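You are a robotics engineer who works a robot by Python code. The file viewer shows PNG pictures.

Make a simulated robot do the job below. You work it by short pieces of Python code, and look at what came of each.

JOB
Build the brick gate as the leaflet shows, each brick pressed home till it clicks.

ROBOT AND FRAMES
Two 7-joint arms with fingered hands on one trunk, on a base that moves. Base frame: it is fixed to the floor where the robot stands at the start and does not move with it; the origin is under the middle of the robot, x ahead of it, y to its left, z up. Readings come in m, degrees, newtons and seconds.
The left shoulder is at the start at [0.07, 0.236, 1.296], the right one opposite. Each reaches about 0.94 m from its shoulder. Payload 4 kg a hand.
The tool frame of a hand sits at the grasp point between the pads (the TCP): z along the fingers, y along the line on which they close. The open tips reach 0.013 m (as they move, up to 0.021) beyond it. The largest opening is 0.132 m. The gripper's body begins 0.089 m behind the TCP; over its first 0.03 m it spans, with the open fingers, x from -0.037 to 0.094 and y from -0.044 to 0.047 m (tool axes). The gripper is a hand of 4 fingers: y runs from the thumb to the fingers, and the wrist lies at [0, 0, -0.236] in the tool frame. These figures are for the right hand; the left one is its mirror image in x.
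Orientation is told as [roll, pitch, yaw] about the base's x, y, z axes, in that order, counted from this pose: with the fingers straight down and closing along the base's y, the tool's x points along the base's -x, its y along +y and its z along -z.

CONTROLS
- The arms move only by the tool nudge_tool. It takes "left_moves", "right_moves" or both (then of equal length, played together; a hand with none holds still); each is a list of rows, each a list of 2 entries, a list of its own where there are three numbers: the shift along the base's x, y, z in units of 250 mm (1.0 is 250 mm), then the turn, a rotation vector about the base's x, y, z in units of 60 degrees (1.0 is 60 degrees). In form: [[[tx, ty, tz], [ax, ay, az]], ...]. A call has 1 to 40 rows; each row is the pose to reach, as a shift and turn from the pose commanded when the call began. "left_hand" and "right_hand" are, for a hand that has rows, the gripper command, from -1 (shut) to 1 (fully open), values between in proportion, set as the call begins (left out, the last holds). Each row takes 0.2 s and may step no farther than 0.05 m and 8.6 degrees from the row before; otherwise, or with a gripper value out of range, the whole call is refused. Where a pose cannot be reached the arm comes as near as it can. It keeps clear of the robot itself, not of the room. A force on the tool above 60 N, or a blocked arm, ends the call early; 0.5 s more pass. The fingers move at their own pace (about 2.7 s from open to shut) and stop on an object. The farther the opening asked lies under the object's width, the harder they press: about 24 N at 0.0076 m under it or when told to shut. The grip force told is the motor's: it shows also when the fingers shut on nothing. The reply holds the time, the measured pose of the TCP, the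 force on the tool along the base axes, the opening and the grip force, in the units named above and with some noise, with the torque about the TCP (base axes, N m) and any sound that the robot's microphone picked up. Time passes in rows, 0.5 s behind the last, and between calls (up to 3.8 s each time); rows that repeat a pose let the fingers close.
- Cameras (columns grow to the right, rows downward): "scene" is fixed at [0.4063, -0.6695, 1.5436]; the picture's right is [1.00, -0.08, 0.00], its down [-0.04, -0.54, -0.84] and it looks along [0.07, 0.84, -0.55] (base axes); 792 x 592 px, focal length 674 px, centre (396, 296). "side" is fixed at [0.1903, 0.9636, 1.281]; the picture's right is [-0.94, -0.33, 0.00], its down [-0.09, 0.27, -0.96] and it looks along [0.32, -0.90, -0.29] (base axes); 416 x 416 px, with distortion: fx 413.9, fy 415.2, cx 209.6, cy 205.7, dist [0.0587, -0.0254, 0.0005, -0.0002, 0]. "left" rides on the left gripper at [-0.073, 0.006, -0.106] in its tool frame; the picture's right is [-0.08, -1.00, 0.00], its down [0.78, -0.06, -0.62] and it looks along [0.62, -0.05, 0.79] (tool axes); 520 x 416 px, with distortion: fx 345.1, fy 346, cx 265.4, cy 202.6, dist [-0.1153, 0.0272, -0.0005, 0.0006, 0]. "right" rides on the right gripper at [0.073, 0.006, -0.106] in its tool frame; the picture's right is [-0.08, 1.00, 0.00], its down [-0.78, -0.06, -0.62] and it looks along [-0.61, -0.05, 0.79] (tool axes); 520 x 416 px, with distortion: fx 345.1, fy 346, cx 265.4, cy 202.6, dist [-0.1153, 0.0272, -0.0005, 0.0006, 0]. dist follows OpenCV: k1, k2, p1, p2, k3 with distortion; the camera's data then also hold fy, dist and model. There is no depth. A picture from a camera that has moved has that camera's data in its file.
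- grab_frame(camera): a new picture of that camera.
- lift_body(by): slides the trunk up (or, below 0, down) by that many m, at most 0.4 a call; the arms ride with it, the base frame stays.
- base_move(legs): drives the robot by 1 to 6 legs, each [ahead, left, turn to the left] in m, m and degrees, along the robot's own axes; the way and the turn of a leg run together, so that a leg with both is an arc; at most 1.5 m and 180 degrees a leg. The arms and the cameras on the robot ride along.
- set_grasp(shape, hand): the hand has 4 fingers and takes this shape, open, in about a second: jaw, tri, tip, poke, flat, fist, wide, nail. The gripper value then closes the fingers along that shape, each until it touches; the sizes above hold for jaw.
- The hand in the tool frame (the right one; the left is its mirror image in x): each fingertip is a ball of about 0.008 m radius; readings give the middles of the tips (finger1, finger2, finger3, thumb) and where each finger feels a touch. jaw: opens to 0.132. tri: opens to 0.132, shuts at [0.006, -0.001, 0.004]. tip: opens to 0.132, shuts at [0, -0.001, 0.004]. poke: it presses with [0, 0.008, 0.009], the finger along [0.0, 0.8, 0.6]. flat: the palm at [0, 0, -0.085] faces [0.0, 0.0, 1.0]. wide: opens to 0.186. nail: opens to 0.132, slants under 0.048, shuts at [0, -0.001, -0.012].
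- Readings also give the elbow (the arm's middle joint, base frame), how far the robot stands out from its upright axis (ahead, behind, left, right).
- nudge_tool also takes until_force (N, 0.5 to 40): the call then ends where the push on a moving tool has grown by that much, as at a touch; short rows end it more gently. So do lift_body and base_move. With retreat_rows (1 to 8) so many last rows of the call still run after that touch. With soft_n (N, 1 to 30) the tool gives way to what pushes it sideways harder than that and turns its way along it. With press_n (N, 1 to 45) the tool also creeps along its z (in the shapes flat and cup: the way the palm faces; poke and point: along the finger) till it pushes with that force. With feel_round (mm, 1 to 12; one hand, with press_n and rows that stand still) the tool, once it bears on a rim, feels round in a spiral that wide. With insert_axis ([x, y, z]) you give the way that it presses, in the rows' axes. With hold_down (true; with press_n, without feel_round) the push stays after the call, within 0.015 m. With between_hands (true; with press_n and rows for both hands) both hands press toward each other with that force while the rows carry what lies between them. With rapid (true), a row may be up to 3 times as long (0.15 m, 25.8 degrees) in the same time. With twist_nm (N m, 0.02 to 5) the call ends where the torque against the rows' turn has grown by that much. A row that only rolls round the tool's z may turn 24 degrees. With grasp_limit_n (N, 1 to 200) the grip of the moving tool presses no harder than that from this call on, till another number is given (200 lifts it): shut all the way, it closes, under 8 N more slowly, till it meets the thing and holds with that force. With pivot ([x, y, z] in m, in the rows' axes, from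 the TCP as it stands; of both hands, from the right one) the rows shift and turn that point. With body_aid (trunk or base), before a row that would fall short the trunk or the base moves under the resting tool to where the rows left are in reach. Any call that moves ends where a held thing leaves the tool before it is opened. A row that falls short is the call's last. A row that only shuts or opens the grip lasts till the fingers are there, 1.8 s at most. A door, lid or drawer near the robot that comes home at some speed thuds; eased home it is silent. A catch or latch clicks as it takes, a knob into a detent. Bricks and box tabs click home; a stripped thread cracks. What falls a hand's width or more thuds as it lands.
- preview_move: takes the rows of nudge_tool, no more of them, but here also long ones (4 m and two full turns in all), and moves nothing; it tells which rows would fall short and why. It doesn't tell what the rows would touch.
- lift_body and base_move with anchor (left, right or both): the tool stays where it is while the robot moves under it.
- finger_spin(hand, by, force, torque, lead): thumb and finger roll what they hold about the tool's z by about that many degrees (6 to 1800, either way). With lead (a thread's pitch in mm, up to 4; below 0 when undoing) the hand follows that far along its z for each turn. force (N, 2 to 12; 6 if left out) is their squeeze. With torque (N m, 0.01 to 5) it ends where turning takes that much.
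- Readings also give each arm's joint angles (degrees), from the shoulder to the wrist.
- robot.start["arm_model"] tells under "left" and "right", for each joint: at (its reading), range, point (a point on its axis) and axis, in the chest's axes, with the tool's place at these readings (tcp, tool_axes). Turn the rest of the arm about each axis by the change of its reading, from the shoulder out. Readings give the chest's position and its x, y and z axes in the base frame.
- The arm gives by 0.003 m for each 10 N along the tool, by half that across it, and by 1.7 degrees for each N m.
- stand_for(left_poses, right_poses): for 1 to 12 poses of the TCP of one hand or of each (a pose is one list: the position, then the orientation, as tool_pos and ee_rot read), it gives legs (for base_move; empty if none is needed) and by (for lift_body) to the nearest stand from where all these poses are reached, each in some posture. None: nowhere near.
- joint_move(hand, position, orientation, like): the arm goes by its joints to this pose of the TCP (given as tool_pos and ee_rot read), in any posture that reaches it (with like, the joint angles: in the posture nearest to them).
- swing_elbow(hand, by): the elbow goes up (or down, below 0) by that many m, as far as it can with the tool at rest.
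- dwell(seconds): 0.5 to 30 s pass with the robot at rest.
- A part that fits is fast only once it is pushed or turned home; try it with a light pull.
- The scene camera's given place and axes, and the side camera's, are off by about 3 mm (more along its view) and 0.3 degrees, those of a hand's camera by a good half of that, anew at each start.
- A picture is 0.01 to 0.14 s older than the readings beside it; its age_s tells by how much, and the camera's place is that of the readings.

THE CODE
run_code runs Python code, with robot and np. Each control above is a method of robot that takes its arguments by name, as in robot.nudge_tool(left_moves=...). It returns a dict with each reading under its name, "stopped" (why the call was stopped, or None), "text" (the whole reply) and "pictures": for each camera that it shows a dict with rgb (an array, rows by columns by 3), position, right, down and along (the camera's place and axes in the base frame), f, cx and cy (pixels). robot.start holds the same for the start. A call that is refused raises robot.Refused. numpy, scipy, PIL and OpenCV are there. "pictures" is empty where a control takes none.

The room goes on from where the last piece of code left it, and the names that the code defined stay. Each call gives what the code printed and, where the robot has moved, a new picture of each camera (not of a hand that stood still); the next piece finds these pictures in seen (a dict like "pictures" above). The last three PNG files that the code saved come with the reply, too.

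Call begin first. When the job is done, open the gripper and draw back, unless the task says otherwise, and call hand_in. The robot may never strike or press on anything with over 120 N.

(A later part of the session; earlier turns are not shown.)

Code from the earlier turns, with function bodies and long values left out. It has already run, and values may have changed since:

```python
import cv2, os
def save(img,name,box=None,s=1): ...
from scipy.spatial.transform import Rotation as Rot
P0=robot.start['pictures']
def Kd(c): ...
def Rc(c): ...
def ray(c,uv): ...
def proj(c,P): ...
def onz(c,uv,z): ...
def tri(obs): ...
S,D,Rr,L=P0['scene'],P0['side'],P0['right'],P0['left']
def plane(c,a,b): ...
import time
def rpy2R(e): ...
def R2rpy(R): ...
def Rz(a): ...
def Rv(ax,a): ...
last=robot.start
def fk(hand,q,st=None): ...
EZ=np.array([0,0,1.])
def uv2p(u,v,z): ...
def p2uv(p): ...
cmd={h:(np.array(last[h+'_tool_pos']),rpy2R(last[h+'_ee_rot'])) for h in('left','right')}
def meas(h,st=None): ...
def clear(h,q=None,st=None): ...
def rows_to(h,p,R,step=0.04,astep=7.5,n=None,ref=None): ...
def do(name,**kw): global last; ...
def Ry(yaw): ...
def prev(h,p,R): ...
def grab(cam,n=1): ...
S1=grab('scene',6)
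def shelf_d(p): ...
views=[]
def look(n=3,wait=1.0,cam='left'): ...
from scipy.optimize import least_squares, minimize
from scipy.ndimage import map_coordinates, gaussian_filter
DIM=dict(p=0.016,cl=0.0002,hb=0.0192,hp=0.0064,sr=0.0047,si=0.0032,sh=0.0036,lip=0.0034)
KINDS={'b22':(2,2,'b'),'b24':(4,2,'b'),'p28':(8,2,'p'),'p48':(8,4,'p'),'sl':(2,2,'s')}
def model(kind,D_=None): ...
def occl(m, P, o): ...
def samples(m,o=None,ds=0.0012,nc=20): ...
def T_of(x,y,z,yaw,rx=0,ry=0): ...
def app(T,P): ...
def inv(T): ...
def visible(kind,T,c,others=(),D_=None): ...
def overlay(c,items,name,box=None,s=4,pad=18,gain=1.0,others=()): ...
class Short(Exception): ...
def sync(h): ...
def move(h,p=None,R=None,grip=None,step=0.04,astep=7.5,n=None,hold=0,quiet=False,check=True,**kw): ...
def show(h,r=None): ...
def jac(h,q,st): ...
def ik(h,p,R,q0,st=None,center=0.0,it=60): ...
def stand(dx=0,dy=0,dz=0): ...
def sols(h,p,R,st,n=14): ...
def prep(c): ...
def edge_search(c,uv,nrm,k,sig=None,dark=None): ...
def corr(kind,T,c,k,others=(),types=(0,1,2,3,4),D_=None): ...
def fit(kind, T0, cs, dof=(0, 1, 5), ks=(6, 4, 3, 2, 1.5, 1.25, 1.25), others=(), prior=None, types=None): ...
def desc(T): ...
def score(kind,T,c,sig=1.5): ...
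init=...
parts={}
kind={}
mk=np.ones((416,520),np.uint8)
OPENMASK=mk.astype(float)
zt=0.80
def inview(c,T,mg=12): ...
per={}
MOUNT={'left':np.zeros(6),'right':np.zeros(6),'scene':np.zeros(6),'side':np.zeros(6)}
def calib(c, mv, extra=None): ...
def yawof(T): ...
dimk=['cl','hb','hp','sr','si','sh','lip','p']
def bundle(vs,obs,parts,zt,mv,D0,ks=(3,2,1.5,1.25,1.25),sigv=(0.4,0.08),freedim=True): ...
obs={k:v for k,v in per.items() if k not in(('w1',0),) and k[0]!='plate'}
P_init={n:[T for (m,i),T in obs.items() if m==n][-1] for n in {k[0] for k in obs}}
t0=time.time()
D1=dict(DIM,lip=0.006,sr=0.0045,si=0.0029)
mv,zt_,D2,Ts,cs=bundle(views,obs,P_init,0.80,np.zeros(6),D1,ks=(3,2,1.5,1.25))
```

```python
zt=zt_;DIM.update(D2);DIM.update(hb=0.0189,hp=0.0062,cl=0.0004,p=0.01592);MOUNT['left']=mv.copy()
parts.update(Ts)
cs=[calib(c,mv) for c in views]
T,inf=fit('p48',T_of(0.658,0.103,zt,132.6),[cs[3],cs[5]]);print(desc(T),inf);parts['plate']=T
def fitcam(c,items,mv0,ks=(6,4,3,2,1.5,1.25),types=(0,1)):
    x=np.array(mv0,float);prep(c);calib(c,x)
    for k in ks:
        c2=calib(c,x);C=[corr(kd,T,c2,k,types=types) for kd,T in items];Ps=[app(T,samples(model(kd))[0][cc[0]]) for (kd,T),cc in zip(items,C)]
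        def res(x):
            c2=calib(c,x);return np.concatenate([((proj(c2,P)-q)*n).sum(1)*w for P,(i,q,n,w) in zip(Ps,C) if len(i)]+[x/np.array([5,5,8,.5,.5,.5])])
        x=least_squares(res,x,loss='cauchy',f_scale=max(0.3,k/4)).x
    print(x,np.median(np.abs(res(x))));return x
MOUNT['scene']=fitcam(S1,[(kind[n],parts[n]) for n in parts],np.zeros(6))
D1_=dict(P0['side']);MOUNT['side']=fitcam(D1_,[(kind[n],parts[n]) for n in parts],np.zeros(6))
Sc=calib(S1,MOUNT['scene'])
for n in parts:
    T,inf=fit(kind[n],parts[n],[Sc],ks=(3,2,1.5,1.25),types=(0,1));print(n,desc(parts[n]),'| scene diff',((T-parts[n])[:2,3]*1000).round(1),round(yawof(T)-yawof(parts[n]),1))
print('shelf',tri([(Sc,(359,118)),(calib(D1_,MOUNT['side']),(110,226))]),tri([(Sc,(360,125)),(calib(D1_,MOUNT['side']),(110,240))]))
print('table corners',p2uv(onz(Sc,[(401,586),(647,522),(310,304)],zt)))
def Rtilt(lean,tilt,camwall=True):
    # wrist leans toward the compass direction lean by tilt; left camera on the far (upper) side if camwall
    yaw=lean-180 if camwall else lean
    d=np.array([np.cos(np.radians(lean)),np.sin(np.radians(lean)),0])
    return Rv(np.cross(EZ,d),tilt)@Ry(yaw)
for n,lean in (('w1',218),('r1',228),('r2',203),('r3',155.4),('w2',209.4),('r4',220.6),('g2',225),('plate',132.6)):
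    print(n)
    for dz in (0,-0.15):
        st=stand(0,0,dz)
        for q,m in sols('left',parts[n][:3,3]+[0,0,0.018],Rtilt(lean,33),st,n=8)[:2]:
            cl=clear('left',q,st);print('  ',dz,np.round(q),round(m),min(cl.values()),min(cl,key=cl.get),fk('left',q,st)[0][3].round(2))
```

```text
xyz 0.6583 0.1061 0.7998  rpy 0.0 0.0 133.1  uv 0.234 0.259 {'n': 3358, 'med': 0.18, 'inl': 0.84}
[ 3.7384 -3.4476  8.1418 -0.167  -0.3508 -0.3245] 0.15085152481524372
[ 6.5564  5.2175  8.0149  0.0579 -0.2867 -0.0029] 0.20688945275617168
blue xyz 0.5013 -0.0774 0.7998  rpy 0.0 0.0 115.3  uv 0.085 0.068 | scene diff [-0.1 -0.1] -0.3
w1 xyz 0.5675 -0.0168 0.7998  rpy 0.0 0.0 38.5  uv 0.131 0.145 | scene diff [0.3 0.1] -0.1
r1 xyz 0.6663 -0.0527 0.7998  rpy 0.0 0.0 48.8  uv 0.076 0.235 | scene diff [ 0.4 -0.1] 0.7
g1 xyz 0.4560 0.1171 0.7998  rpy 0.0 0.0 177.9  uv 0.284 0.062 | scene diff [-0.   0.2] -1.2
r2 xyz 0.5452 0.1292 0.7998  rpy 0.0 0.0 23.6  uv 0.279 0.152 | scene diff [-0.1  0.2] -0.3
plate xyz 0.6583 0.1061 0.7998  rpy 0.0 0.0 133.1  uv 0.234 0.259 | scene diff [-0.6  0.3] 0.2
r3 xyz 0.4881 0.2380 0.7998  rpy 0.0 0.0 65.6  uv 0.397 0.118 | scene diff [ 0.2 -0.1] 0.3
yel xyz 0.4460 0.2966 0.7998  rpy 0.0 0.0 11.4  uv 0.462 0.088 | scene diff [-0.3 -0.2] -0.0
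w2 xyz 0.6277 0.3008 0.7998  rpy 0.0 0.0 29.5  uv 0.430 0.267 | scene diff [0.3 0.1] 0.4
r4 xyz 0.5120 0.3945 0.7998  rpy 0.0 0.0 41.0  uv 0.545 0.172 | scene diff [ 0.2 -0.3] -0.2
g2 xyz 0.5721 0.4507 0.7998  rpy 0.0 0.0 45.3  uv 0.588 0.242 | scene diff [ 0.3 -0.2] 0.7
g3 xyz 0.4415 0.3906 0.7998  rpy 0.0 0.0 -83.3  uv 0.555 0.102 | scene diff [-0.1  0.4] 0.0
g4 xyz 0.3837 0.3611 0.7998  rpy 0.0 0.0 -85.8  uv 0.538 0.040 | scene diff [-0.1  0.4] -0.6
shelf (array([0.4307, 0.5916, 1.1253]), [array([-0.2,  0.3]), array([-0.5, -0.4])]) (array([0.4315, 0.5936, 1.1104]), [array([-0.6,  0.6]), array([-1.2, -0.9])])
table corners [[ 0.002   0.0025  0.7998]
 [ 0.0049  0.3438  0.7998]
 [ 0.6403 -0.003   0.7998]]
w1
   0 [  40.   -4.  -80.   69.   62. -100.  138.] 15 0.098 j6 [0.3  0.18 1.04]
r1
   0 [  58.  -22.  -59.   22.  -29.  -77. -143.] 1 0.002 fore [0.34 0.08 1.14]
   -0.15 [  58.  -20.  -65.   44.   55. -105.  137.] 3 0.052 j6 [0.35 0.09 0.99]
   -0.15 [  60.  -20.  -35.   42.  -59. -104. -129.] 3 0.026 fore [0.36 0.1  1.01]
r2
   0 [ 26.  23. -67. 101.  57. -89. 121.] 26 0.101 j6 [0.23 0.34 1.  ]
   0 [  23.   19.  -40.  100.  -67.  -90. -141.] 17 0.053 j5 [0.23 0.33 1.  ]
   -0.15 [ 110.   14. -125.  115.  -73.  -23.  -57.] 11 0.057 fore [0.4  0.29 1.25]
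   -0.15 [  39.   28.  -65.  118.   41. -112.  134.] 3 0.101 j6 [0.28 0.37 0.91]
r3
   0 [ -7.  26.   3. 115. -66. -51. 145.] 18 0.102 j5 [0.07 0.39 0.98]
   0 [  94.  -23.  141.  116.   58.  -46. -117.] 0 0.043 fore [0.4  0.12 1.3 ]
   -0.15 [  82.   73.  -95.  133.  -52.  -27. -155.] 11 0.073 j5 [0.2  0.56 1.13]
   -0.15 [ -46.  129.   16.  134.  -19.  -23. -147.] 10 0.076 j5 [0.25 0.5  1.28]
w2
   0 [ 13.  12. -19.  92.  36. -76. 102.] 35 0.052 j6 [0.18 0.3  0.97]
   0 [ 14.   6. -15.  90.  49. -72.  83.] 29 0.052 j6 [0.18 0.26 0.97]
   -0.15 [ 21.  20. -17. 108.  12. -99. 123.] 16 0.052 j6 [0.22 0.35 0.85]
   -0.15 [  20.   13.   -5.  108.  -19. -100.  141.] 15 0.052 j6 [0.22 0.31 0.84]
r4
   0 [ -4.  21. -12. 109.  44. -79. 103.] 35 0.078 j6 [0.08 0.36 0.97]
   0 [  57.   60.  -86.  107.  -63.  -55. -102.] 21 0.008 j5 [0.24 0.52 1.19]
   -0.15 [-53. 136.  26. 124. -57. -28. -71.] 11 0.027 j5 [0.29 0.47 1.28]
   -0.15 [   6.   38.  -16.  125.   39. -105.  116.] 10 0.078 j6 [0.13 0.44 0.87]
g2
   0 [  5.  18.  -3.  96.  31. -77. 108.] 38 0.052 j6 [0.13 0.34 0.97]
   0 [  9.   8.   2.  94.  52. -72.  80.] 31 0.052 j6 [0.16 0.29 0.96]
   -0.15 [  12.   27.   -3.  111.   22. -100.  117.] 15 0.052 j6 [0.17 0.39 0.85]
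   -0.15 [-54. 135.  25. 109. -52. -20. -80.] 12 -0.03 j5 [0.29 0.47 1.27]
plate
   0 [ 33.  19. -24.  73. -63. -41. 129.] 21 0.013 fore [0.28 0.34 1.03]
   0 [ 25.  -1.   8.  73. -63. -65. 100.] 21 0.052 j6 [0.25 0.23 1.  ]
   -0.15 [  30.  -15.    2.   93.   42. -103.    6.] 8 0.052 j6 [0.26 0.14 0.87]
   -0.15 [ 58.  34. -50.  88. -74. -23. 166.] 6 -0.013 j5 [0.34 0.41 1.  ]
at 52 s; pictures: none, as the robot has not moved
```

```python
SHV=0.130
def shelf_d(p):
    u,v,z=p2uv(p)
    poly=np.float32([[SHV,1.108],[SHV,1.132],[SHV+0.15,1.39],[SHV,1.39],[SHV,1.45],[0.5,1.45],[0.5,1.108]])
    return -cv2.pointPolygonTest(poly*1000,(float(v*1000),float(z*1000)),True)/1000
qd=np.array([10,15,-15,90,10,-85,0.])
for dx,dy,dz in((0,0,0),(0,0,0.08),(0,0,0.15),(-0.08,0,0.08),(-0.08,0,0.15),(-0.08,-0.1,0.15)):
    print('stand',dx,dy,dz);st=stand(dx,dy,dz)
    for u in (0.14,0.24,0.36):
        for z in (0.82,0.95):
            q,e,m=ik('left',uv2p(u,0.055,z),Ry(-78.6),qd,st,center=0.3);cl=clear('left',q,st)
            print('  ',u,z,np.round(q),'err',round(e,3),'margin',round(m),min(cl.values()),min(cl,key=cl.get),fk('left',q,st)[0][3].round(2))
```

```text
stand 0 0 0
   0.14 0.82 [  18.   -6.  -40.   90.   22. -109.   30.] err 0.0 margin 6 0.048 j6 [0.2  0.18 0.98]
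   0.14 0.95 [  25.   -9.  -36.  102.   13. -115.   38.] err 0.088 margin 0 0.012 body [0.24 0.16 1.  ]
   0.24 0.82 [   9.    2.  -30.  104.   18. -112.   24.] err 0.0 margin 3 0.048 j6 [0.15 0.23 0.96]
   0.24 0.95 [  19.   -2.  -27.  116.   10. -115.   30.] err 0.125 margin 0 0.001 body [0.21 0.21 0.98]
   0.36 0.82 [   0.    7.  -15.  114.   17. -113.   10.] err 0.0 margin 2 0.048 j6 [0.1  0.27 0.95]
   0.36 0.95 [  12.    5.  -12.  127.    9. -115.   16.] err 0.151 margin 0 -0.008 body [0.17 0.26 0.96]
stand 0 0 0.08
   0.14 0.82 [ 14.  -8. -37.  80.  20. -96.  28.] err 0.0 margin 15 0.048 j6 [0.18 0.17 1.05]
   0.14 0.95 [  20.   -6.  -39.   96.   18. -115.   34.] err 0.008 margin 0 0.026 body [0.21 0.18 1.06]
   0.24 0.82 [  6.   0. -30.  93.  23. -99.  18.] err 0.0 margin 16 0.048 j6 [0.14 0.22 1.03]
   0.24 0.95 [  12.    1.  -29.  109.   14. -115.   28.] err 0.031 margin 0 0.022 body [0.17 0.23 1.04]
   0.36 0.82 [  -3.    5.  -15.  103.   23. -100.    4.] err 0.0 margin 15 0.048 j6 [0.09 0.25 1.03]
   0.36 0.95 [   3.    6.  -13.  119.   13. -115.   14.] err 0.042 margin 0 0.019 body [0.12 0.26 1.03]
stand 0 0 0.15
   0.14 0.82 [ 14.  -9. -31.  68.   0. -85.  44.] err 0.0 margin 14 0.048 j6 [0.18 0.16 1.12]
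   0.14 0.95 [  17.   -6.  -39.   88.   22. -106.   29.] err 0.0 margin 9 0.027 body [0.19 0.18 1.12]
   0.24 0.82 [  5.  -3. -25.  82.  14. -87.  22.] err 0.0 margin 20 0.048 j6 [0.13 0.2  1.1 ]
   0.24 0.95 [   8.    2.  -31.  101.   19. -109.   23.] err 0.0 margin 6 0.027 body [0.15 0.23 1.11]
   0.36 0.82 [ -4.   0. -10.  92.  15. -88.   6.] err 0.0 margin 23 0.048 j6 [0.08 0.23 1.1 ]
   0.36 0.95 [  -1.    7.  -15.  111.   19. -110.    9.] err 0.0 margin 5 0.027 body [0.1  0.27 1.1 ]
stand -0.08 0 0.08
   0.14 0.82 [ 25. -13. -25.  62.   3. -90.  37.] err 0.0 margin 10 0.048 j6 [0.16 0.14 1.09]
   0.14 0.95 [  30.  -11.  -33.   78.   23. -111.   24.] err 0.0 margin 4 0.027 body [0.18 0.15 1.1 ]
   0.24 0.82 [ 17.  -6. -23.  77.  20. -95.  15.] err 0.0 margin 17 0.048 j6 [0.12 0.19 1.06]
   0.24 0.95 [  22.   -3.  -26.   93.   17. -115.   20.] err 0.003 margin 0 0.027 body [0.15 0.21 1.07]
   0.36 0.82 [ 10.   1. -11.  88.  20. -98.   3.] err 0.0 margin 17 0.048 j6 [0.08 0.23 1.04]
   0.36 0.95 [  15.    3.  -12.  104.   13. -115.   11.] err 0.022 margin 0 0.023 body [0.11 0.25 1.05]
stand -0.08 0 0.15
   0.14 0.82 [ 32. -11. -27.  43. -21. -75.  60.] err 0.0 margin 12 0.048 j6 [0.19 0.15 1.17]
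   0.14 0.95 [  27.  -13.  -30.   70.   20. -100.   24.] err 0.0 margin 10 0.027 body [0.16 0.14 1.16]
   0.24 0.82 [ 18.  -6. -18.  65.  -1. -84.  31.] err 0.0 margin 17 0.048 j6 [0.12 0.19 1.13]
   0.24 0.95 [  19.   -3.  -26.   85.   22. -105.   16.] err 0.0 margin 10 0.027 body [0.13 0.2  1.13]
   0.36 0.82 [ 10.  -2.  -6.  77.   6. -87.  12.] err 0.0 margin 21 0.048 j6 [0.08 0.22 1.11]
   0.36 0.95 [  11.    3.  -13.   96.   18. -108.    6.] err 0.0 margin 7 0.027 body [0.09 0.25 1.11]
stand -0.08 -0.1 0.15
   0.14 0.82 [ 22.  -6. -17.  59.  -5. -82.  35.] err 0.0 margin 17 0.048 j6 [0.15 0.09 1.14]
   0.14 0.95 [  22.   -4.  -24.   81.   22. -104.   14.] err 0.0 margin 11 0.027 body [0.15 0.09 1.14]
   0.24 0.82 [ 14.  -2.  -8.  71.   3. -85.  16.] err 0.0 margin 21 0.048 j6 [0.11 0.12 1.12]
   0.24 0.95 [  15.    1.  -14.   91.   19. -106.    7.] err 0.0 margin 9 0.027 body [0.11 0.14 1.12]
   0.36 0.82 [ 10.   1.   7.  77.   2. -87.   2.] err 0.0 margin 24 0.048 j6 [0.08 0.14 1.11]
   0.36 0.95 [  10.    5.    1.   96.   15. -107.   -5.] err 0.0 margin 8 0.027 body [0.08 0.16 1.11]
at 52 s; pictures: none, as the robot has not moved
```

```python
print('behind',onz(L,[(140,285),(285,272),(310,272)],0.0))
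qnow=np.array(last['left_joint angles'])
st=stand(0,0,0.15)
for pa,pb in (([0.30,0.45,1.05],[0.33,0.42,0.95]),([0.28,0.52,1.05],[0.28,0.52,0.95]),([0.25,0.58,1.05],[0.25,0.58,0.95])):
    qa,e,m=ik('left',np.array(pa),Ry(60),qnow,st);qb,e2,m2=ik('left',np.array(pb),Ry(0),qd,st,center=0.3)
    print(pa,qa.round(),round(e,3),qb.round(),round(e2,3))
    for t in np.linspace(0,1,7):
        q=qa+(qb-qa)*t;pts,ax,tcp,Rt=fk('left',q,st);print('   ',tcp.round(2),'elbow',pts[3].round(2),min(clear('left',q,st).values()),round(shelf_d(tcp),2))
```

```text
behind [[-1.1212  0.8912  0.    ]
 [-0.941   0.0986  0.    ]
 [-0.9318 -0.0334  0.    ]]
[0.3, 0.45, 1.05] [ -8. 108. -25. 129. -53.  -5. -86.] 0.0 [ -13.    4.   23.  119.   27. -110.   43.] 0.0
    [0.3  0.45 1.05] elbow [0.11 0.57 1.54] 0.084 0.17
    [0.45 0.38 1.05] elbow [0.1  0.58 1.44] 0.021 0.06
    [0.55 0.37 1.11] elbow [0.08 0.57 1.34] -0.026 -0.0
    [0.58 0.43 1.15] elbow [0.07 0.52 1.25] -0.042 -0.04
    [0.54 0.5  1.12] elbow [0.05 0.46 1.18] -0.038 -0.01
    [0.44 0.51 1.03] elbow [0.03 0.37 1.13] -0.015 0.08
    [0.33 0.42 0.95] elbow [0.02 0.27 1.1 ] 0.048 0.21
[0.28, 0.52, 1.05] [ -3. 116. -42. 123. -40.   2. -96.] 0.0 [  -9.    3.   43.  113.   23. -110.   25.] 0.0
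    [0.28 0.52 1.05] elbow [0.1  0.55 1.58] 0.09 0.17
    [0.47 0.43 1.06] elbow [0.1  0.58 1.47] -0.004 0.05
    [0.59 0.42 1.14] elbow [0.09 0.57 1.37] -0.053 -0.03
    [0.62 0.49 1.21] elbow [0.08 0.53 1.27] -0.058 -0.1
    [0.55 0.6  1.19] elbow [0.07 0.47 1.19] -0.039 -0.08
    [0.42 0.62 1.07] elbow [0.06 0.38 1.13] -0.016 0.04
    [0.28 0.52 0.95] elbow [0.04 0.27 1.1 ] 0.072 0.23
[0.25, 0.58, 1.05] [  -1.  120.  -53.  116.  -31.    8. -104.] 0.0 [  -4.    5.   55.  107.   18. -109.   18.] 0.0
    [0.25 0.58 1.05] elbow [0.09 0.55 1.6 ] 0.107 0.19
    [0.47 0.49 1.05] elbow [0.1  0.58 1.49] -0.015 0.06
    [0.61 0.47 1.15] elbow [0.1  0.58 1.38] -0.074 -0.04
    [0.64 0.54 1.24] elbow [0.09 0.54 1.28] -0.072 -0.12
    [0.56 0.66 1.22] elbow [0.09 0.48 1.2 ] -0.041 -0.08
    [0.41 0.69 1.09] elbow [0.08 0.39 1.13] -0.011 0.01
    [0.25 0.58 0.95] elbow [0.06 0.29 1.1 ] 0.088 0.24
at 52 s; pictures: none, as the robot has not moved
```

```python
move('left',uv2p(0.46,0.0,0.93),Ry(60),grip=-0.3)
r=do('base_move',legs=[[-0.35,0,0]]);show('left');print(r['robot x, y, heading'])
r=do('lift_body',by=0.13);show('left');show('right');print(r['chest position'],r['trunk travel left (down, up)'])
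sync('left');sync('right')
tp=np.array([0.42-0.35,0.25,0.93])
qb,e,m=ik('left',tp,Rtilt(200,20),qd,center=0.3);print(qb,e,m)
```

```text
left t 53.2 pos [0.3575, 0.2762, 0.929] rot [-0.2, 0.2, 60.2] F [-0.1, 0.5, -0.5] w 0.0593 gf 0.1 stop None
   err mm [-2.6 -0.7 -1. ] deg [-0.3 -0.1  0.2] q [-52.6, 131.9, 29.0, 136.6, -51.1, -3.9, -46.0] {'j6': 0.098, 'j5': 0.118, 'fore': 0.103, 'body': 0.088, 'cam': 0.083}
left t 56.1 pos [0.0047, 0.2779, 0.9296] rot [-0.2, 0.2, 61.0] F [0.2, -0.1, -1.1] w 0.0468 gf 0.1 stop None
[-0.3473, -0.0024, 0.8]
left t 58.3 pos [0.0064, 0.278, 1.0591] rot [-0.2, 0.2, 61.0] F [-1.0, -0.5, -0.4] w 0.0468 gf 0.0 stop None
right t 58.3 pos [-0.0165, -0.2685, 1.0899] rot [0.1, -0.1, 90.6] F [-0.3, -0.7, -0.3] w 0.1319 gf 0.1 stop None
[-0.3448, -0.0016, 1.4226] [-0.904, 0.036]
[-10.4793  23.3226 -26.8111 122.6452  45.0666 -89.5274  97.5923] 2.390648408832898e-16 21.354784810206596
at 58 s; pictures: scene, right, left, side
```

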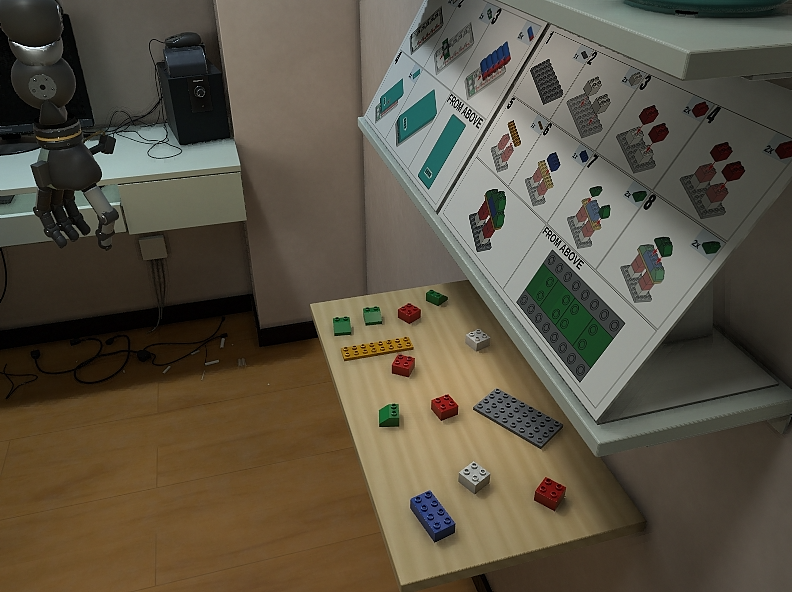

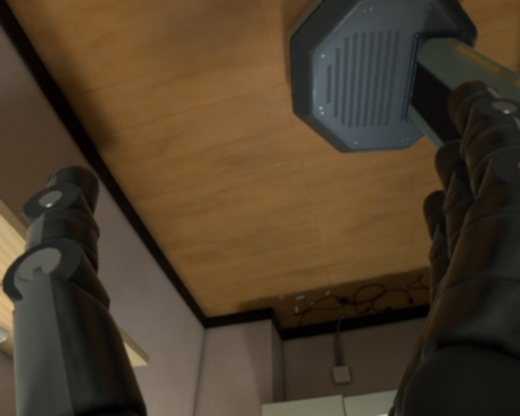

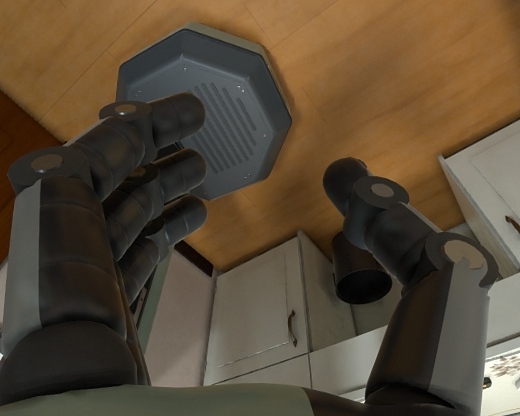

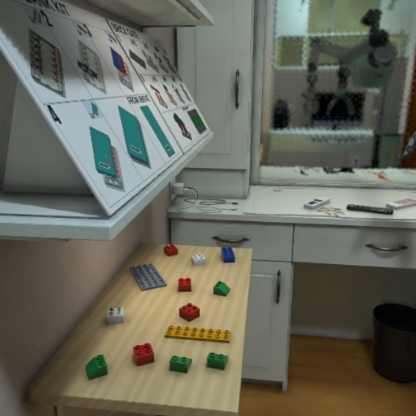

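```python
tp=np.array([0.45-0.35,0.25,0.95]);R=Rtilt(200,20)
qb,e,m=ik('left',tp,R,qd,center=0.3);print(qb,e,m)
r=do('joint_move',hand='left',position=list(tp),orientation=list(R2rpy(R)),like=list(qb));show('left');print(r['left_joint angles'],r['left_elbow']);sync('left')
tp=np.array([0.33-0.35,-0.30,0.92]);R=Rv([0,1,0],-10)@Ry(20)
qr,e,m=ik('right',tp,R,np.array([0,10,0,100,0,-90,0.]),center=0.3);print(qr,e,m)
qr,e,m=ik('right',tp,R,np.array([0,10,0,100,0,90,0.]),center=0.3);print(qr,e,m)
```

```text
[ -5.0631  22.6227 -25.9213 120.9976  42.1205 -93.8174  98.8226] 3.866943891719407e-16 21.182603466104652
left t 63.0 pos [0.1006, 0.2494, 0.9501] rot [0.1, -20.1, 20.0] F [0.4, -0.5, 0.6] w 0.0468 gf 0.1 stop None
[-5.6, 22.7, -25.8, 121.2, 41.1, -93.4, 99.9] [-0.2875, 0.3564, 1.1007]
[ -26.0021   -9.0183   13.4893  130.6752    8.7645  -93.7357 -134.1582] 2.9623073708737393e-16 13.324791636732868
[-66.     140.4843   9.4365 131.3231 -17.2146 -34.5529  42.3191] 0.0765073190064504 0.0
at 63 s; pictures: scene, left, side
```

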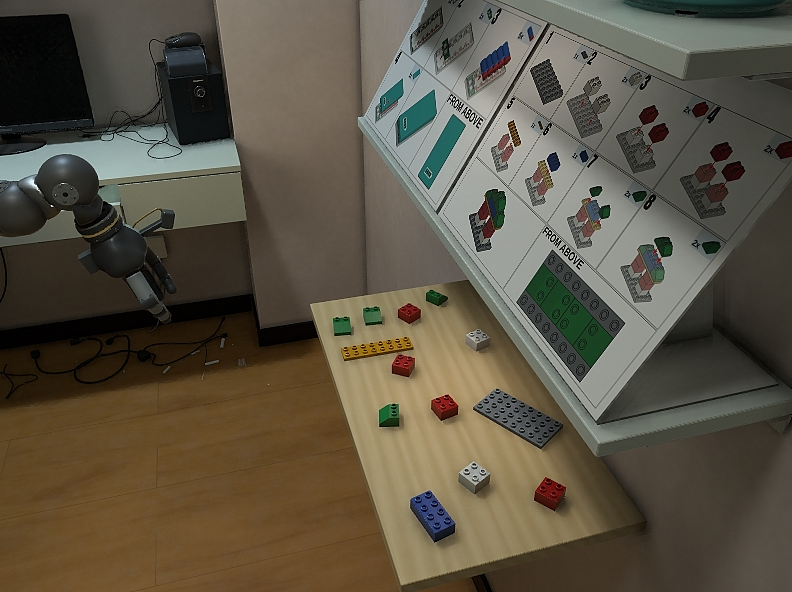

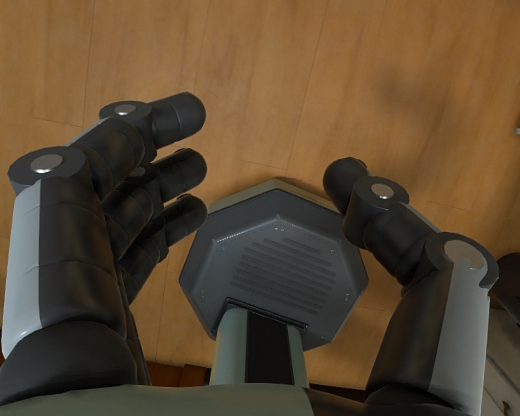

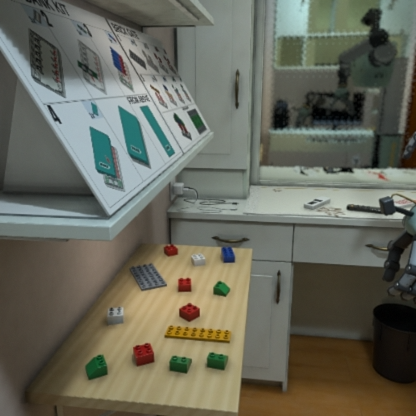

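```python
move('right',grip=-0.7,hold=8,quiet=True)
tp=np.array([0.36-0.35,-0.24,0.95]);R=Rv([0,1,0],-12)@Ry(-30)
qr,e,m=ik('right',tp,R,np.array([0,10,0,100,0,-90,-90.]),center=0.3);print(qr,e,m)
r=do('joint_move',hand='right',position=list(tp),orientation=list(R2rpy(R)),like=list(qr));show('right');print(r['right_joint angles'],r['right_elbow']);sync('right')
qd=np.array([10,15,-15,90,20,-85,100.])
for dx,dy,dz in((0,-0.08,0.0),(0,-0.12,0.05),(-0.03,-0.12,0.05)):
    st=stand(dx,dy,dz);print('stand',dx,dy,dz)
    for n,lean in (('w1',218),('r1',228),('r1',138),('r2',203),('r3',155.4),('w2',209.4),('r4',220.6),('g2',225),('plate',132.6),('plate',223)):
        q,e,m=ik('left',parts[n][:3,3]+[0,0,0.018],Rtilt(lean,33),qd,st,center=0.3)
        cl=clear('left',q,st);print('  ',n,lean,np.round(q),round(e,3),round(m),min(cl.values()),min(cl,key=cl.get),fk('left',q,st)[0][3].round(2))
```

```text
[-21.5439  14.343  -13.1162 132.5395  31.5897 -97.8909 -71.7482] 6.692245450223428e-16 11.460503670914534
right t 73.6 pos [0.0088, -0.2404, 0.9497] rot [5.9, -10.6, -30.3] F [-0.4, -0.6, -0.1] w 0.0203 gf 0.0 stop None
[-22.5, 12.9, -11.4, 132.9, 28.4, -97.4, -70.9] [-0.376, -0.3128, 1.0977]
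stand 0 -0.08 0.0
   w1 218 [  39.   10.  -79.   83.   60. -100.  139.] 0.0 15 0.093 j6 [0.29 0.18 1.03]
   r1 228 [ 43. -16. -53.  41.  55. -81. 134.] 0.0 7 0.049 j6 [0.31 0.03 1.07]
   r1 138 [ 25.  -2.  -9.  74. -47. -63. 105.] 0.0 21 0.046 j5 [0.25 0.14 1.  ]
   r2 203 [ 11.  24. -46. 106.  54. -82. 107.] 0.0 30 0.096 j6 [0.16 0.27 0.98]
   r3 155.4 [ 28. -23.  76. 117. -39. -95.  31.] 0.155 0 0.085 body [0.23 0.05 1.01]
   w2 209.4 [ 11.   7.   0.  91.  29. -72.  89.] 0.0 30 0.049 j6 [0.17 0.2  0.96]
   r4 220.6 [ -2.   7.  13. 106.  32. -74.  87.] 0.0 30 0.073 j6 [0.09 0.2  0.95]
   g2 225 [ 11.   9.  17.  90.  31. -71.  86.] 0.0 32 0.049 j6 [0.16 0.22 0.97]
   plate 132.6 [ 28.  -8.  32.  72. -64. -77.  79.] 0.0 15 0.049 j6 [0.26 0.12 1.  ]
   plate 223 [ 32.   7. -47.  71.  59. -83. 115.] 0.0 25 0.049 j6 [0.27 0.17 1.01]
stand 0 -0.12 0.05
   w1 218 [ 29.   9. -69.  79.  64. -88. 127.] 0.0 20 0.093 j6 [0.25 0.14 1.05]
   r1 228 [ 38. -15. -46.  39.  51. -71. 133.] 0.0 8 0.049 j6 [0.29 0.01 1.1 ]
   r1 138 [ 24.   2.  -8.  68. -43. -55. 100.] 0.0 25 0.037 j5 [0.24 0.12 1.04]
   r2 203 [ -1.  10. -22. 101.  43. -68.  94.] 0.0 33 0.096 j6 [0.09 0.16 1.  ]
   r3 155.4 [ 27. -23.  82. 100. -60. -88.  47.] 0.015 0 0.103 j6 [0.23 0.01 1.05]
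   w2 209.4 [ 11.   6.   9.  83.  16. -63.  94.] 0.0 29 0.049 j6 [0.17 0.15 1.01]
   r4 220.6 [ -1.   4.  23.  97.  13. -65.  95.] 0.0 27 0.073 j6 [0.09 0.15 1.  ]
   g2 225 [ 13.   8.  26.  79.  19. -62.  89.] 0.0 31 0.049 j6 [0.18 0.17 1.02]
   plate 132.6 [ 26.   2.  26.  63. -60. -65.  78.] 0.0 24 0.044 fore [0.25 0.14 1.05]
   plate 223 [ 25.   2. -32.  66.  54. -69. 110.] 0.0 25 0.049 j6 [0.24 0.11 1.04]
stand -0.03 -0.12 0.05
   w1 218 [ 27.   4. -59.  72.  63. -81. 121.] 0.0 21 0.093 j6 [0.22 0.11 1.04]
   r1 228 [ 45. -17. -42.  27.  40. -66. 142.] 0.0 6 0.049 j6 [ 0.29 -0.01  1.13]
   r1 138 [ 30.   2.  -9.  59. -41. -52.  97.] 0.0 25 0.034 j5 [0.24 0.12 1.06]
   r2 203 [  3.   8. -20.  96.  39. -67.  95.] 0.0 31 0.096 j6 [0.09 0.15 1.  ]
   r3 155.4 [ 22. -19.  71.  95. -63. -84.  59.] 0.0 4 0.105 j6 [0.18 0.03 1.04]
   w2 209.4 [ 16.   6.   9.  76.  17. -61.  93.] 0.0 29 0.049 j6 [0.17 0.15 1.02]
   r4 220.6 [  3.   5.  21.  91.  16. -65.  93.] 0.0 28 0.073 j6 [0.09 0.16 1.  ]
   g2 225 [ 18.   9.  25.  73.  21. -60.  88.] 0.0 32 0.049 j6 [0.17 0.18 1.03]
   plate 132.6 [ 31.   4.  22.  54. -55. -61.  75.] 0.0 27 0.038 fore [0.25 0.15 1.07]
   plate 223 [ 30.  -1. -27.  58.  49. -65. 111.] 0.0 22 0.049 j6 [0.24 0.09 1.06]
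at 74 s; pictures: scene, right, side
```

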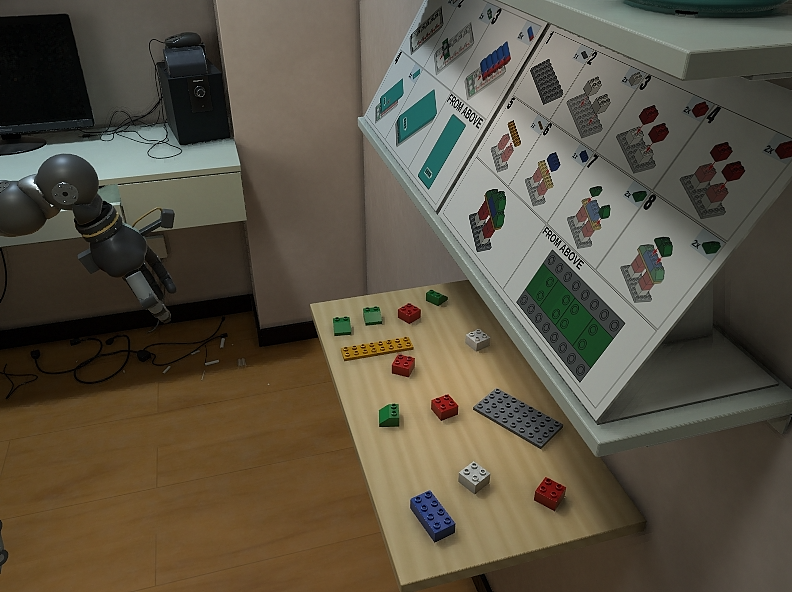

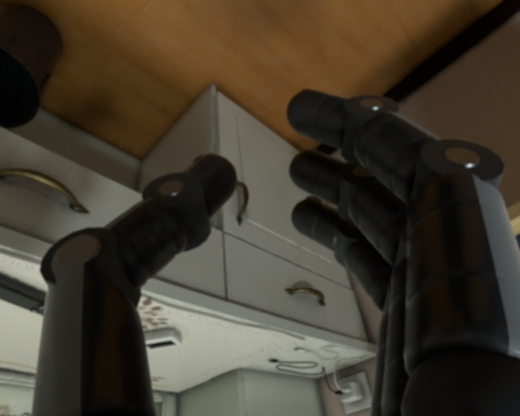

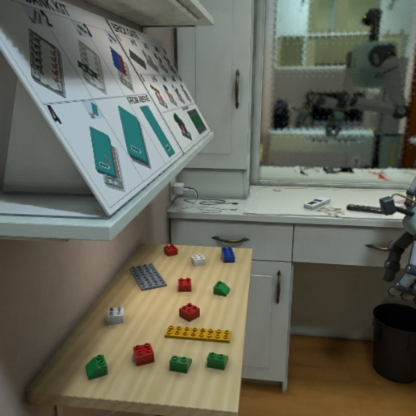

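```python
move('left',cmd['left'][0]+[-0.02,0,-0.03])
print(last['robot x, y, heading'])
r=do('base_move',legs=[[0.337,-0.103,0]]);show('left');show('right');print(r['robot x, y, heading'],r['chest position']);sync('left');sync('right');print(clear('left'),clear('right'))
r=do('set_grasp',shape='tip',hand='left')
def look(n=3,wait=1.0,cam='left'):
    if wait: do('dwell',seconds=wait)
    c=grab(cam,n); prep(c); c=calib(c,MOUNT[cam]); c['tool']=meas(cam) if cam in('left','right') else None
    return c
c=look()
for n in parts:
    if inview(c,parts[n]):
        T,inf=fit(kind[n],parts[n],[c]);print(n,((T-parts[n])[:2,3]*1000).round(1),round(yawof(T)-yawof(parts[n]),1),inf)
```

```text
left t 74.3 pos [0.0799, 0.2502, 0.9188] rot [0.1, -19.9, 19.9] F [-0.6, 0.4, 0.6] w 0.0468 gf 0.0 stop None
   err mm [-0.7  0.8 -1.3] deg [-0.1  0.2 -0.1] q [-10.6, 19.9, -24.4, 119.7, 42.4, -87.3, 96.5] {'j6': 0.45, 'j5': 0.516, 'fore': 0.535, 'body': 0.408, 'cam': 0.359}
[-0.3472, -0.0024, 0.8]
left t 77.2 pos [0.4133, 0.1559, 0.9195] rot [0.1, -20.1, 20.3] F [0.1, 0.7, -0.3] w 0.0468 gf 0.1 stop None
right t 77.2 pos [0.3475, -0.3335, 0.9506] rot [6.2, -10.2, -30.1] F [-0.4, -0.5, 0.0] w 0.0203 gf 0.0 stop None
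[-0.0146, -0.0963, 0.9] [-0.0121, -0.0973, 1.425]
{'j6': 0.142, 'j5': 0.207, 'fore': 0.226, 'body': 0.113, 'cam': 0.064} {'j6': 0.276, 'j5': 0.331, 'fore': 0.355, 'body': 0.244, 'cam': 0.331}
g1 [-0.9 -1.2] 0.1 {'n': 253, 'med': 0.16, 'inl': 0.93}
at 79 s; pictures: scene, right, left, side
```

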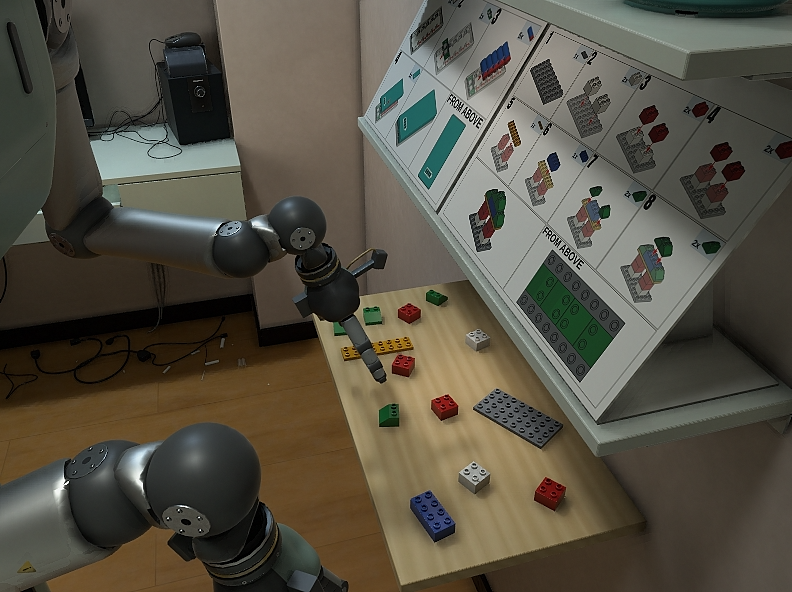

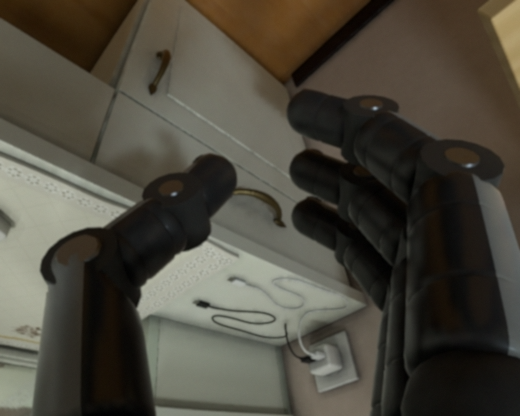

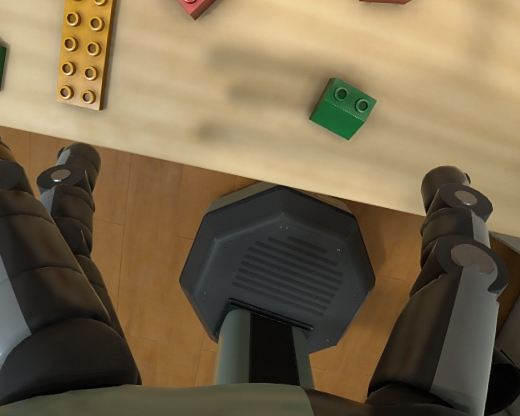

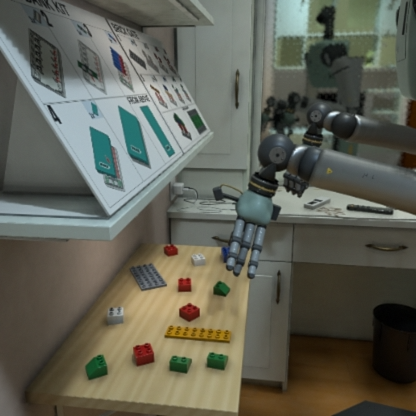

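```python
def G(w): return 2*w/0.132-1
def hand_spheres(w=0.046,shape='tip'):
    o=[]
    def seg(a,b,r,tag,n=5):
        for t in np.linspace(0,1,n): o.append((*(np.array(a)*(1-t)+np.array(b)*t),r,tag))
    hw=w/2
    def fin(x,tag):
        seg((x,0.028,-0.09),(x,0.042+0.7*hw,-0.048),0.011,2);seg((x,0.042+0.7*hw,-0.048),(x,0.024+hw,-0.012),0.010,2);seg((x,0.024+hw,-0.012),(x,0.008+hw,0.005),0.0085,tag)
    if shape in('tip','nail','jaw'):
        fin(0,0)
        seg((0,-0.028,-0.09),(0,-0.04-0.7*hw,-0.048),0.012,2);seg((0,-0.04-0.7*hw,-0.048),(0,-0.02-hw,-0.015),0.011,2);seg((0,-0.02-hw,-0.015),(0,-0.009-hw,0.003),0.010,0)
        for x in(-0.023,0.023):
            if shape=='jaw': fin(x,0)
            else: seg((x,0.028,-0.09),(x,0.102,-0.011),0.009,1,12)
    for x in(-0.015,0.015):
        for y in(-0.02,0.02): o.append((x,y,-0.112,0.027,3))
    o.append((0.048,0,-0.11,0.016,3));seg((-0.04,0.006,-0.112),(-0.078,0.006,-0.11),0.017,4,3)
    return np.array(o)
def box_d(k,T,P):
    m=model(k);q=app(inv(T),P);hh=(m['h']+DIM['sh'])/2
    d=np.abs(q-[0,0,hh])-[m['a'],m['b'],hh]
    return np.linalg.norm(np.maximum(d,0),axis=1)+np.minimum(d.max(1),0)
def hand_clear(p,R,w=0.046,shape='tip',skip=(),held=None):
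    Hs=hand_spheres(w,shape);P=Hs[:,:3]@R.T+p;out={}
    for n in parts:
        d=box_d(kind[n],parts[n],P)-Hs[:,3]
        if n in skip: d=d[Hs[:,4]==1] if (Hs[:,4]==1).any() else d*0+1
        out[n]=d.min()
    uv=p2uv(P);out['wall']=(0.345-uv[:,1]-Hs[:,3]).min();out['table']=(P[:,2]-zt-Hs[:,3])[Hs[:,4]>0].min()
    out['shelf']=min(shelf_d(q)-r for q,r in list(zip(P[Hs[:,4]>=3],Hs[Hs[:,4]>=3,3]))+[(p-R[:,2]*0.236,0.043),(p-R[:,2]*0.17,0.036)])
    return out
def path_clear(poses,w=0.046,shape='tip',skip=(),thr=0.015):
    worst={}
    for (p0,Ra),(p1,Rb) in zip(poses[:-1],poses[1:]):
        rv=Rot.from_matrix(Rb@Ra.T).as_rotvec();n=int(max(2,np.linalg.norm(p1-p0)/0.01,np.degrees(np.linalg.norm(rv))/5))
        for t in np.linspace(0,1,n+1):
            for k,v in hand_clear(p0+(p1-p0)*t,Rot.from_rotvec(rv*t).as_matrix()@Ra,w,shape,skip).items(): worst[k]=min(worst.get(k,9),v)
    return {k:round(float(v)*1000,1) for k,v in worst.items() if v<thr}
pA=uv2p(0.37,0.035,0.84);RA=Ry(-110)
print(path_clear([cmd['left'],(uv2p(0.37,0.035,0.88),RA),(pA,RA),(pA-[0,0,0.027],RA)],w=0.032))
move('left',uv2p(0.37,0.035,0.88),RA,grip=G(0.032))
move('left',pA,RA)
c=look();views.append(c)
move('left',uv2p(0.37,0.035,0.822),RA,step=0.01)
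r=move('left',uv2p(0.37,0.035,0.806),RA,step=0.001,until_force=2.0);print(r['left_fingertips'],r['text'])
```

```text
{}
left t 83.2 pos [0.4119, 0.1947, 0.8801] rot [-0.2, 0.1, -110.1] F [0.2, -0.2, -0.6] w 0.0317 gf 0.2 stop None
   err mm [-0.3 -0.9  0.1] deg [ 0.2  0.2 -0.1] q [-3.1, -4.2, 13.8, 105.4, -17.0, -102.0, -18.6] {'j6': 0.056, 'j5': 0.122, 'fore': 0.147, 'body': 0.058, 'cam': 0.16}
left t 84.0 pos [0.4125, 0.1959, 0.8417] rot [-0.3, 0.1, -109.9] F [-0.7, 0.0, -0.1] w 0.0317 gf 0.0 stop None
   err mm [0.3 0.3 1.7] deg [0.2 0.2 0.1] q [-3.7, -2.3, 12.3, 99.4, -16.7, -95.6, -16.9] {'j6': 0.06, 'j5': 0.126, 'fore': 0.151, 'body': 0.076, 'cam': 0.186}
left t 85.7 pos [0.4132, 0.1959, 0.8222] rot [-0.2, 0.1, -109.9] F [-0.6, -0.1, -0.3] w 0.0317 gf 0.0 stop None
   err mm [1.  0.3 0.2] deg [0.2 0.2 0.1] q [-3.6, -1.3, 11.6, 96.2, -16.4, -92.6, -16.3] {'j6': 0.065, 'j5': 0.128, 'fore': 0.152, 'body': 0.087, 'cam': 0.199}
left t 88.3 pos [0.4125, 0.1951, 0.8134] rot [-0.2, 0.1, -109.9] F [0.4, 0.4, 0.1] w 0.0326 gf 0.0 stop stopped in row 11 (left hand): the force on the tool changed by as much as was asked; the commanded pose now lies on the row's line, as far along as the tool got
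   >> ["stopped in row 11 (left hand): the force on the tool changed by as much as was asked; the commanded pose now lies on the row's line, as far along as the tool got"]
   err mm [ 0.3 -0.5  7.4] deg [0.2 0.2 0.1] q [-3.7, -0.9, 11.2, 95.0, -16.2, -91.2, -16.1] {'j6': 0.069, 'j5': 0.131, 'fore': 0.154, 'body': 0.093, 'cam': 0.205}
[[-0.0225, 0.1016, -0.0104], [0.0, 0.0236, 0.0046], [0.0235, 0.1011, -0.011], [0.0, -0.0263, 0.0043]] time_s: 88.3
left_tool_pos: [0.4125, 0.1951, 0.8134]
left_ee_rot: [-0.2, 0.1, -109.9]
left_force: [0.4, 0.4, 0.1]
left_wrist_torque: [-0.01, -0.02, 0.0]
left_gripper_width: 0.0326
left_gripper_force: 0.0
left_shape: tip
left_fingertips: [[-0.0225, 0.1016, -0.0104], [0.0, 0.0236, 0.0046], [0.0235, 0.1011, -0.011], [0.0, -0.0263, 0.0043]]
left_joint angles: [-3.7, -0.9, 11.2, 95.0, -16.2, -91.2, -16.1]
left_elbow: [0.0587, 0.1375, 1.0763]
right_tool_pos: [0.3476, -0.3335, 0.9506]
right_ee_rot: [6.2, -10.2, -30.1]
right_force: [0.4, 0.1, 0.0]
right_wrist_torque: [-0.01, -0.01, -0.05]
right_gripper_width: 0.0203
right_gripper_force: 0.1
right_shape: jaw
right_fingertips: [[0.0238, 0.0178, 0.0052], [0.0006, 0.0175, 0.0052], [-0.0231, 0.0179, 0.0051], [0.0001, -0.0191, 0.0027]]
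right_joint angles: [-22.4, 12.0, -10.7, 132.8, 28.7, -97.7, -72.1]
right_elbow: [-0.0354, -0.3998, 1.0985]
left joints allow a turn about the tool's z of: [210.0, -270.0]
trunk travel left (down, up): [-0.904, 0.036]
robot x, y, heading: [-0.0147, -0.0963, 0.9]
stands out: [0.549, 0.288, 0.334, 0.366]
chest position: [-0.0131, -0.0975, 1.4241]
chest axes: [[0.9998, 0.0204, -0.0016], [-0.0204, 0.9998, 0.0], [0.0016, 0.0001, 1.0]]
stopped in row 11 (left hand): the force on the tool changed by as much as was asked; the commanded pose now lies on the row's line, as far along as the tool got
at 88 s; pictures: scene, left, side
```

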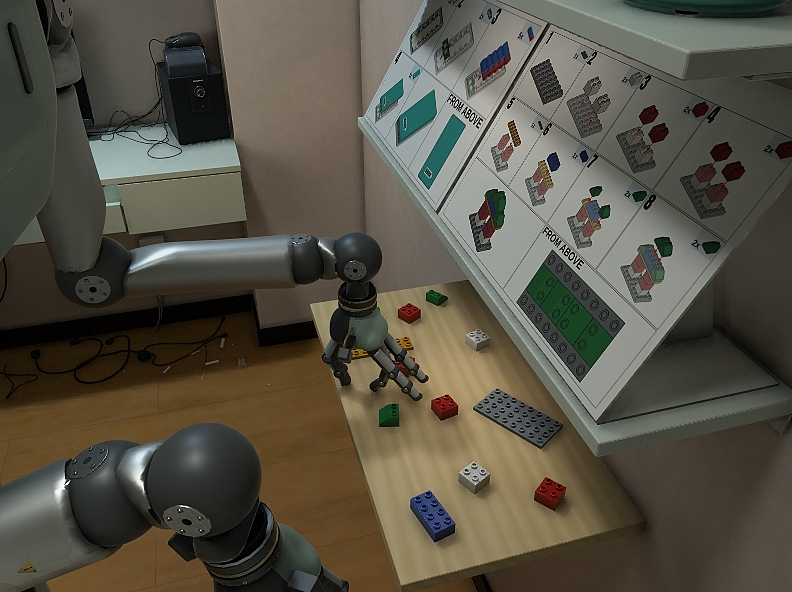

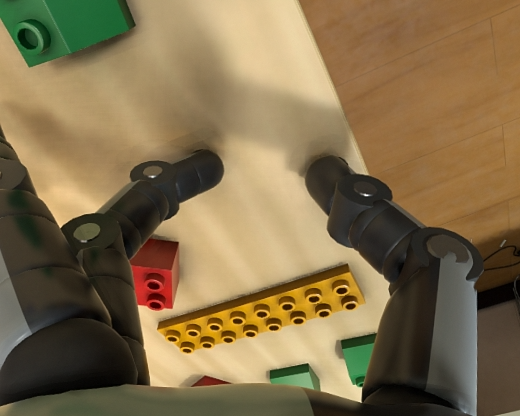

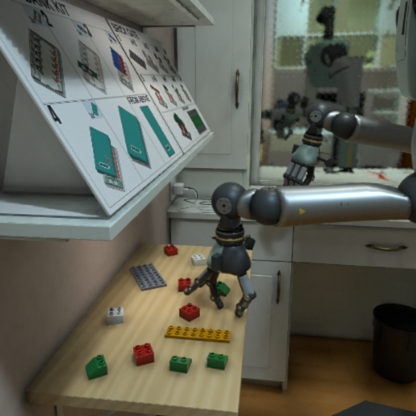

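```python
def finger_mask(c,st=None,shape=None):
    st=st or last;ft=np.array(st['left_fingertips']);shape=shape or st['left_shape'];p,R=c['tool']
    m=np.ones((416,520),np.uint8)
    def seg(a,b,r):
        for t in np.linspace(0,1,12):
            q=R@(np.array(a)*(1-t)+np.array(b)*t)+p;d=(q-c['position'])@Rc(c)[2]
            if d>0.02 and d>0.55*np.linalg.norm(q-c['position']):
                uv=proj(c,q);cv2.circle(m,(int(round(uv[0])),int(round(uv[1]))),int(345*r/d+1.5),0,-1)
    for i,t in enumerate(ft):
        if abs(t[1])>0.09: continue
        s=np.sign(t[1]) if abs(t[1])>0.003 else (1 if i<3 else -1);r=0.0083 if i<3 else 0.0102
        hw=abs(t[1])-r;a=np.clip(1-hw/0.066,0,1)
        j2=t+[0,s*(0.017 if i<3 else 0.012)*a,-0.017 if t[2]>-0.005 else -0.008];j1=np.array([t[0],s*(0.042+0.5*hw),-0.048])
        seg(t,j2,r);seg(j2,j1,r+0.002);seg(j1,[t[0],s*0.028,-0.085],r+0.003)
    m[380:]=0
    return m.astype(float)
def look(n=3,wait=0.8,cam='left'):
    if wait: do('dwell',seconds=wait)
    c=grab(cam,n); prep(c); c=calib(c,MOUNT[cam]); c['tool']=meas(cam) if cam in('left','right') else None
    if cam=='left': c['mask']=finger_mask(c)
    return c
PINCH=np.array([0,0.001,0.004])
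def grasp_p(T,R,h=0.0125,xoff=0): return app(T,np.array([xoff,0,h]))-R@PINCH
def refit(n,c,name='a.png',**kw):
    T,inf=fit(kind[n],parts[n],[c],**kw);print(n,desc(T),'moved',((T-parts[n])[:3,3]*1000).round(1),round(yawof(T)-yawof(parts[n]),1),inf);parts[n]=T
    if name: overlay(c,[(kind[n],T)],name,s=None,pad=50)
    return T
move('left',uv2p(0.37,0.035,0.86),RA,grip=G(0.048),quiet=True)
Rg=Rtilt(yawof(parts['g1']),12);pg=grasp_p(parts['g1'],Rg,xoff=-0.005)
print(path_clear([cmd['left'],(pg+[0,0,0.04],Rg),(pg,Rg)],w=0.048,skip=('g1',)))
move('left',pg+[0,0,0.04],Rg)
move('left',pg+[0,0,0.022],Rg,quiet=True)
c=look();views.append(c);refit('g1',c)
save((c['rgb']*(0.5+0.5*c['mask'][...,None])+(1-c['mask'][...,None])*[60,0,0]).astype(np.uint8),'b.png',s=1.5)
```

```text
{'r3': 1.1, 'table': 13.4}
left t 92.7 pos [0.4607, 0.1156, 0.8585] rot [0.0, -11.9, -2.2] F [1.1, -0.2, -0.2] w 0.0484 gf 0.1 stop None
   err mm [ 0.6 -0.3  2.3] deg [ 0.   0.1 -0.1] q [-3.3, -1.1, -10.3, 100.8, 35.7, -84.8, 60.8] {'j6': 0.073, 'j5': 0.14, 'fore': 0.163, 'body': 0.074, 'cam': 0.101}
g1 xyz 0.4534 0.1152 0.7998  rpy 0.0 0.0 178.4  uv 0.283 0.060 moved [-2.6 -1.8  0. ] 0.5 {'n': 252, 'med': 0.22, 'inl': 0.7}
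at 95 s; pictures: scene, left, side, a.png, b.png
```

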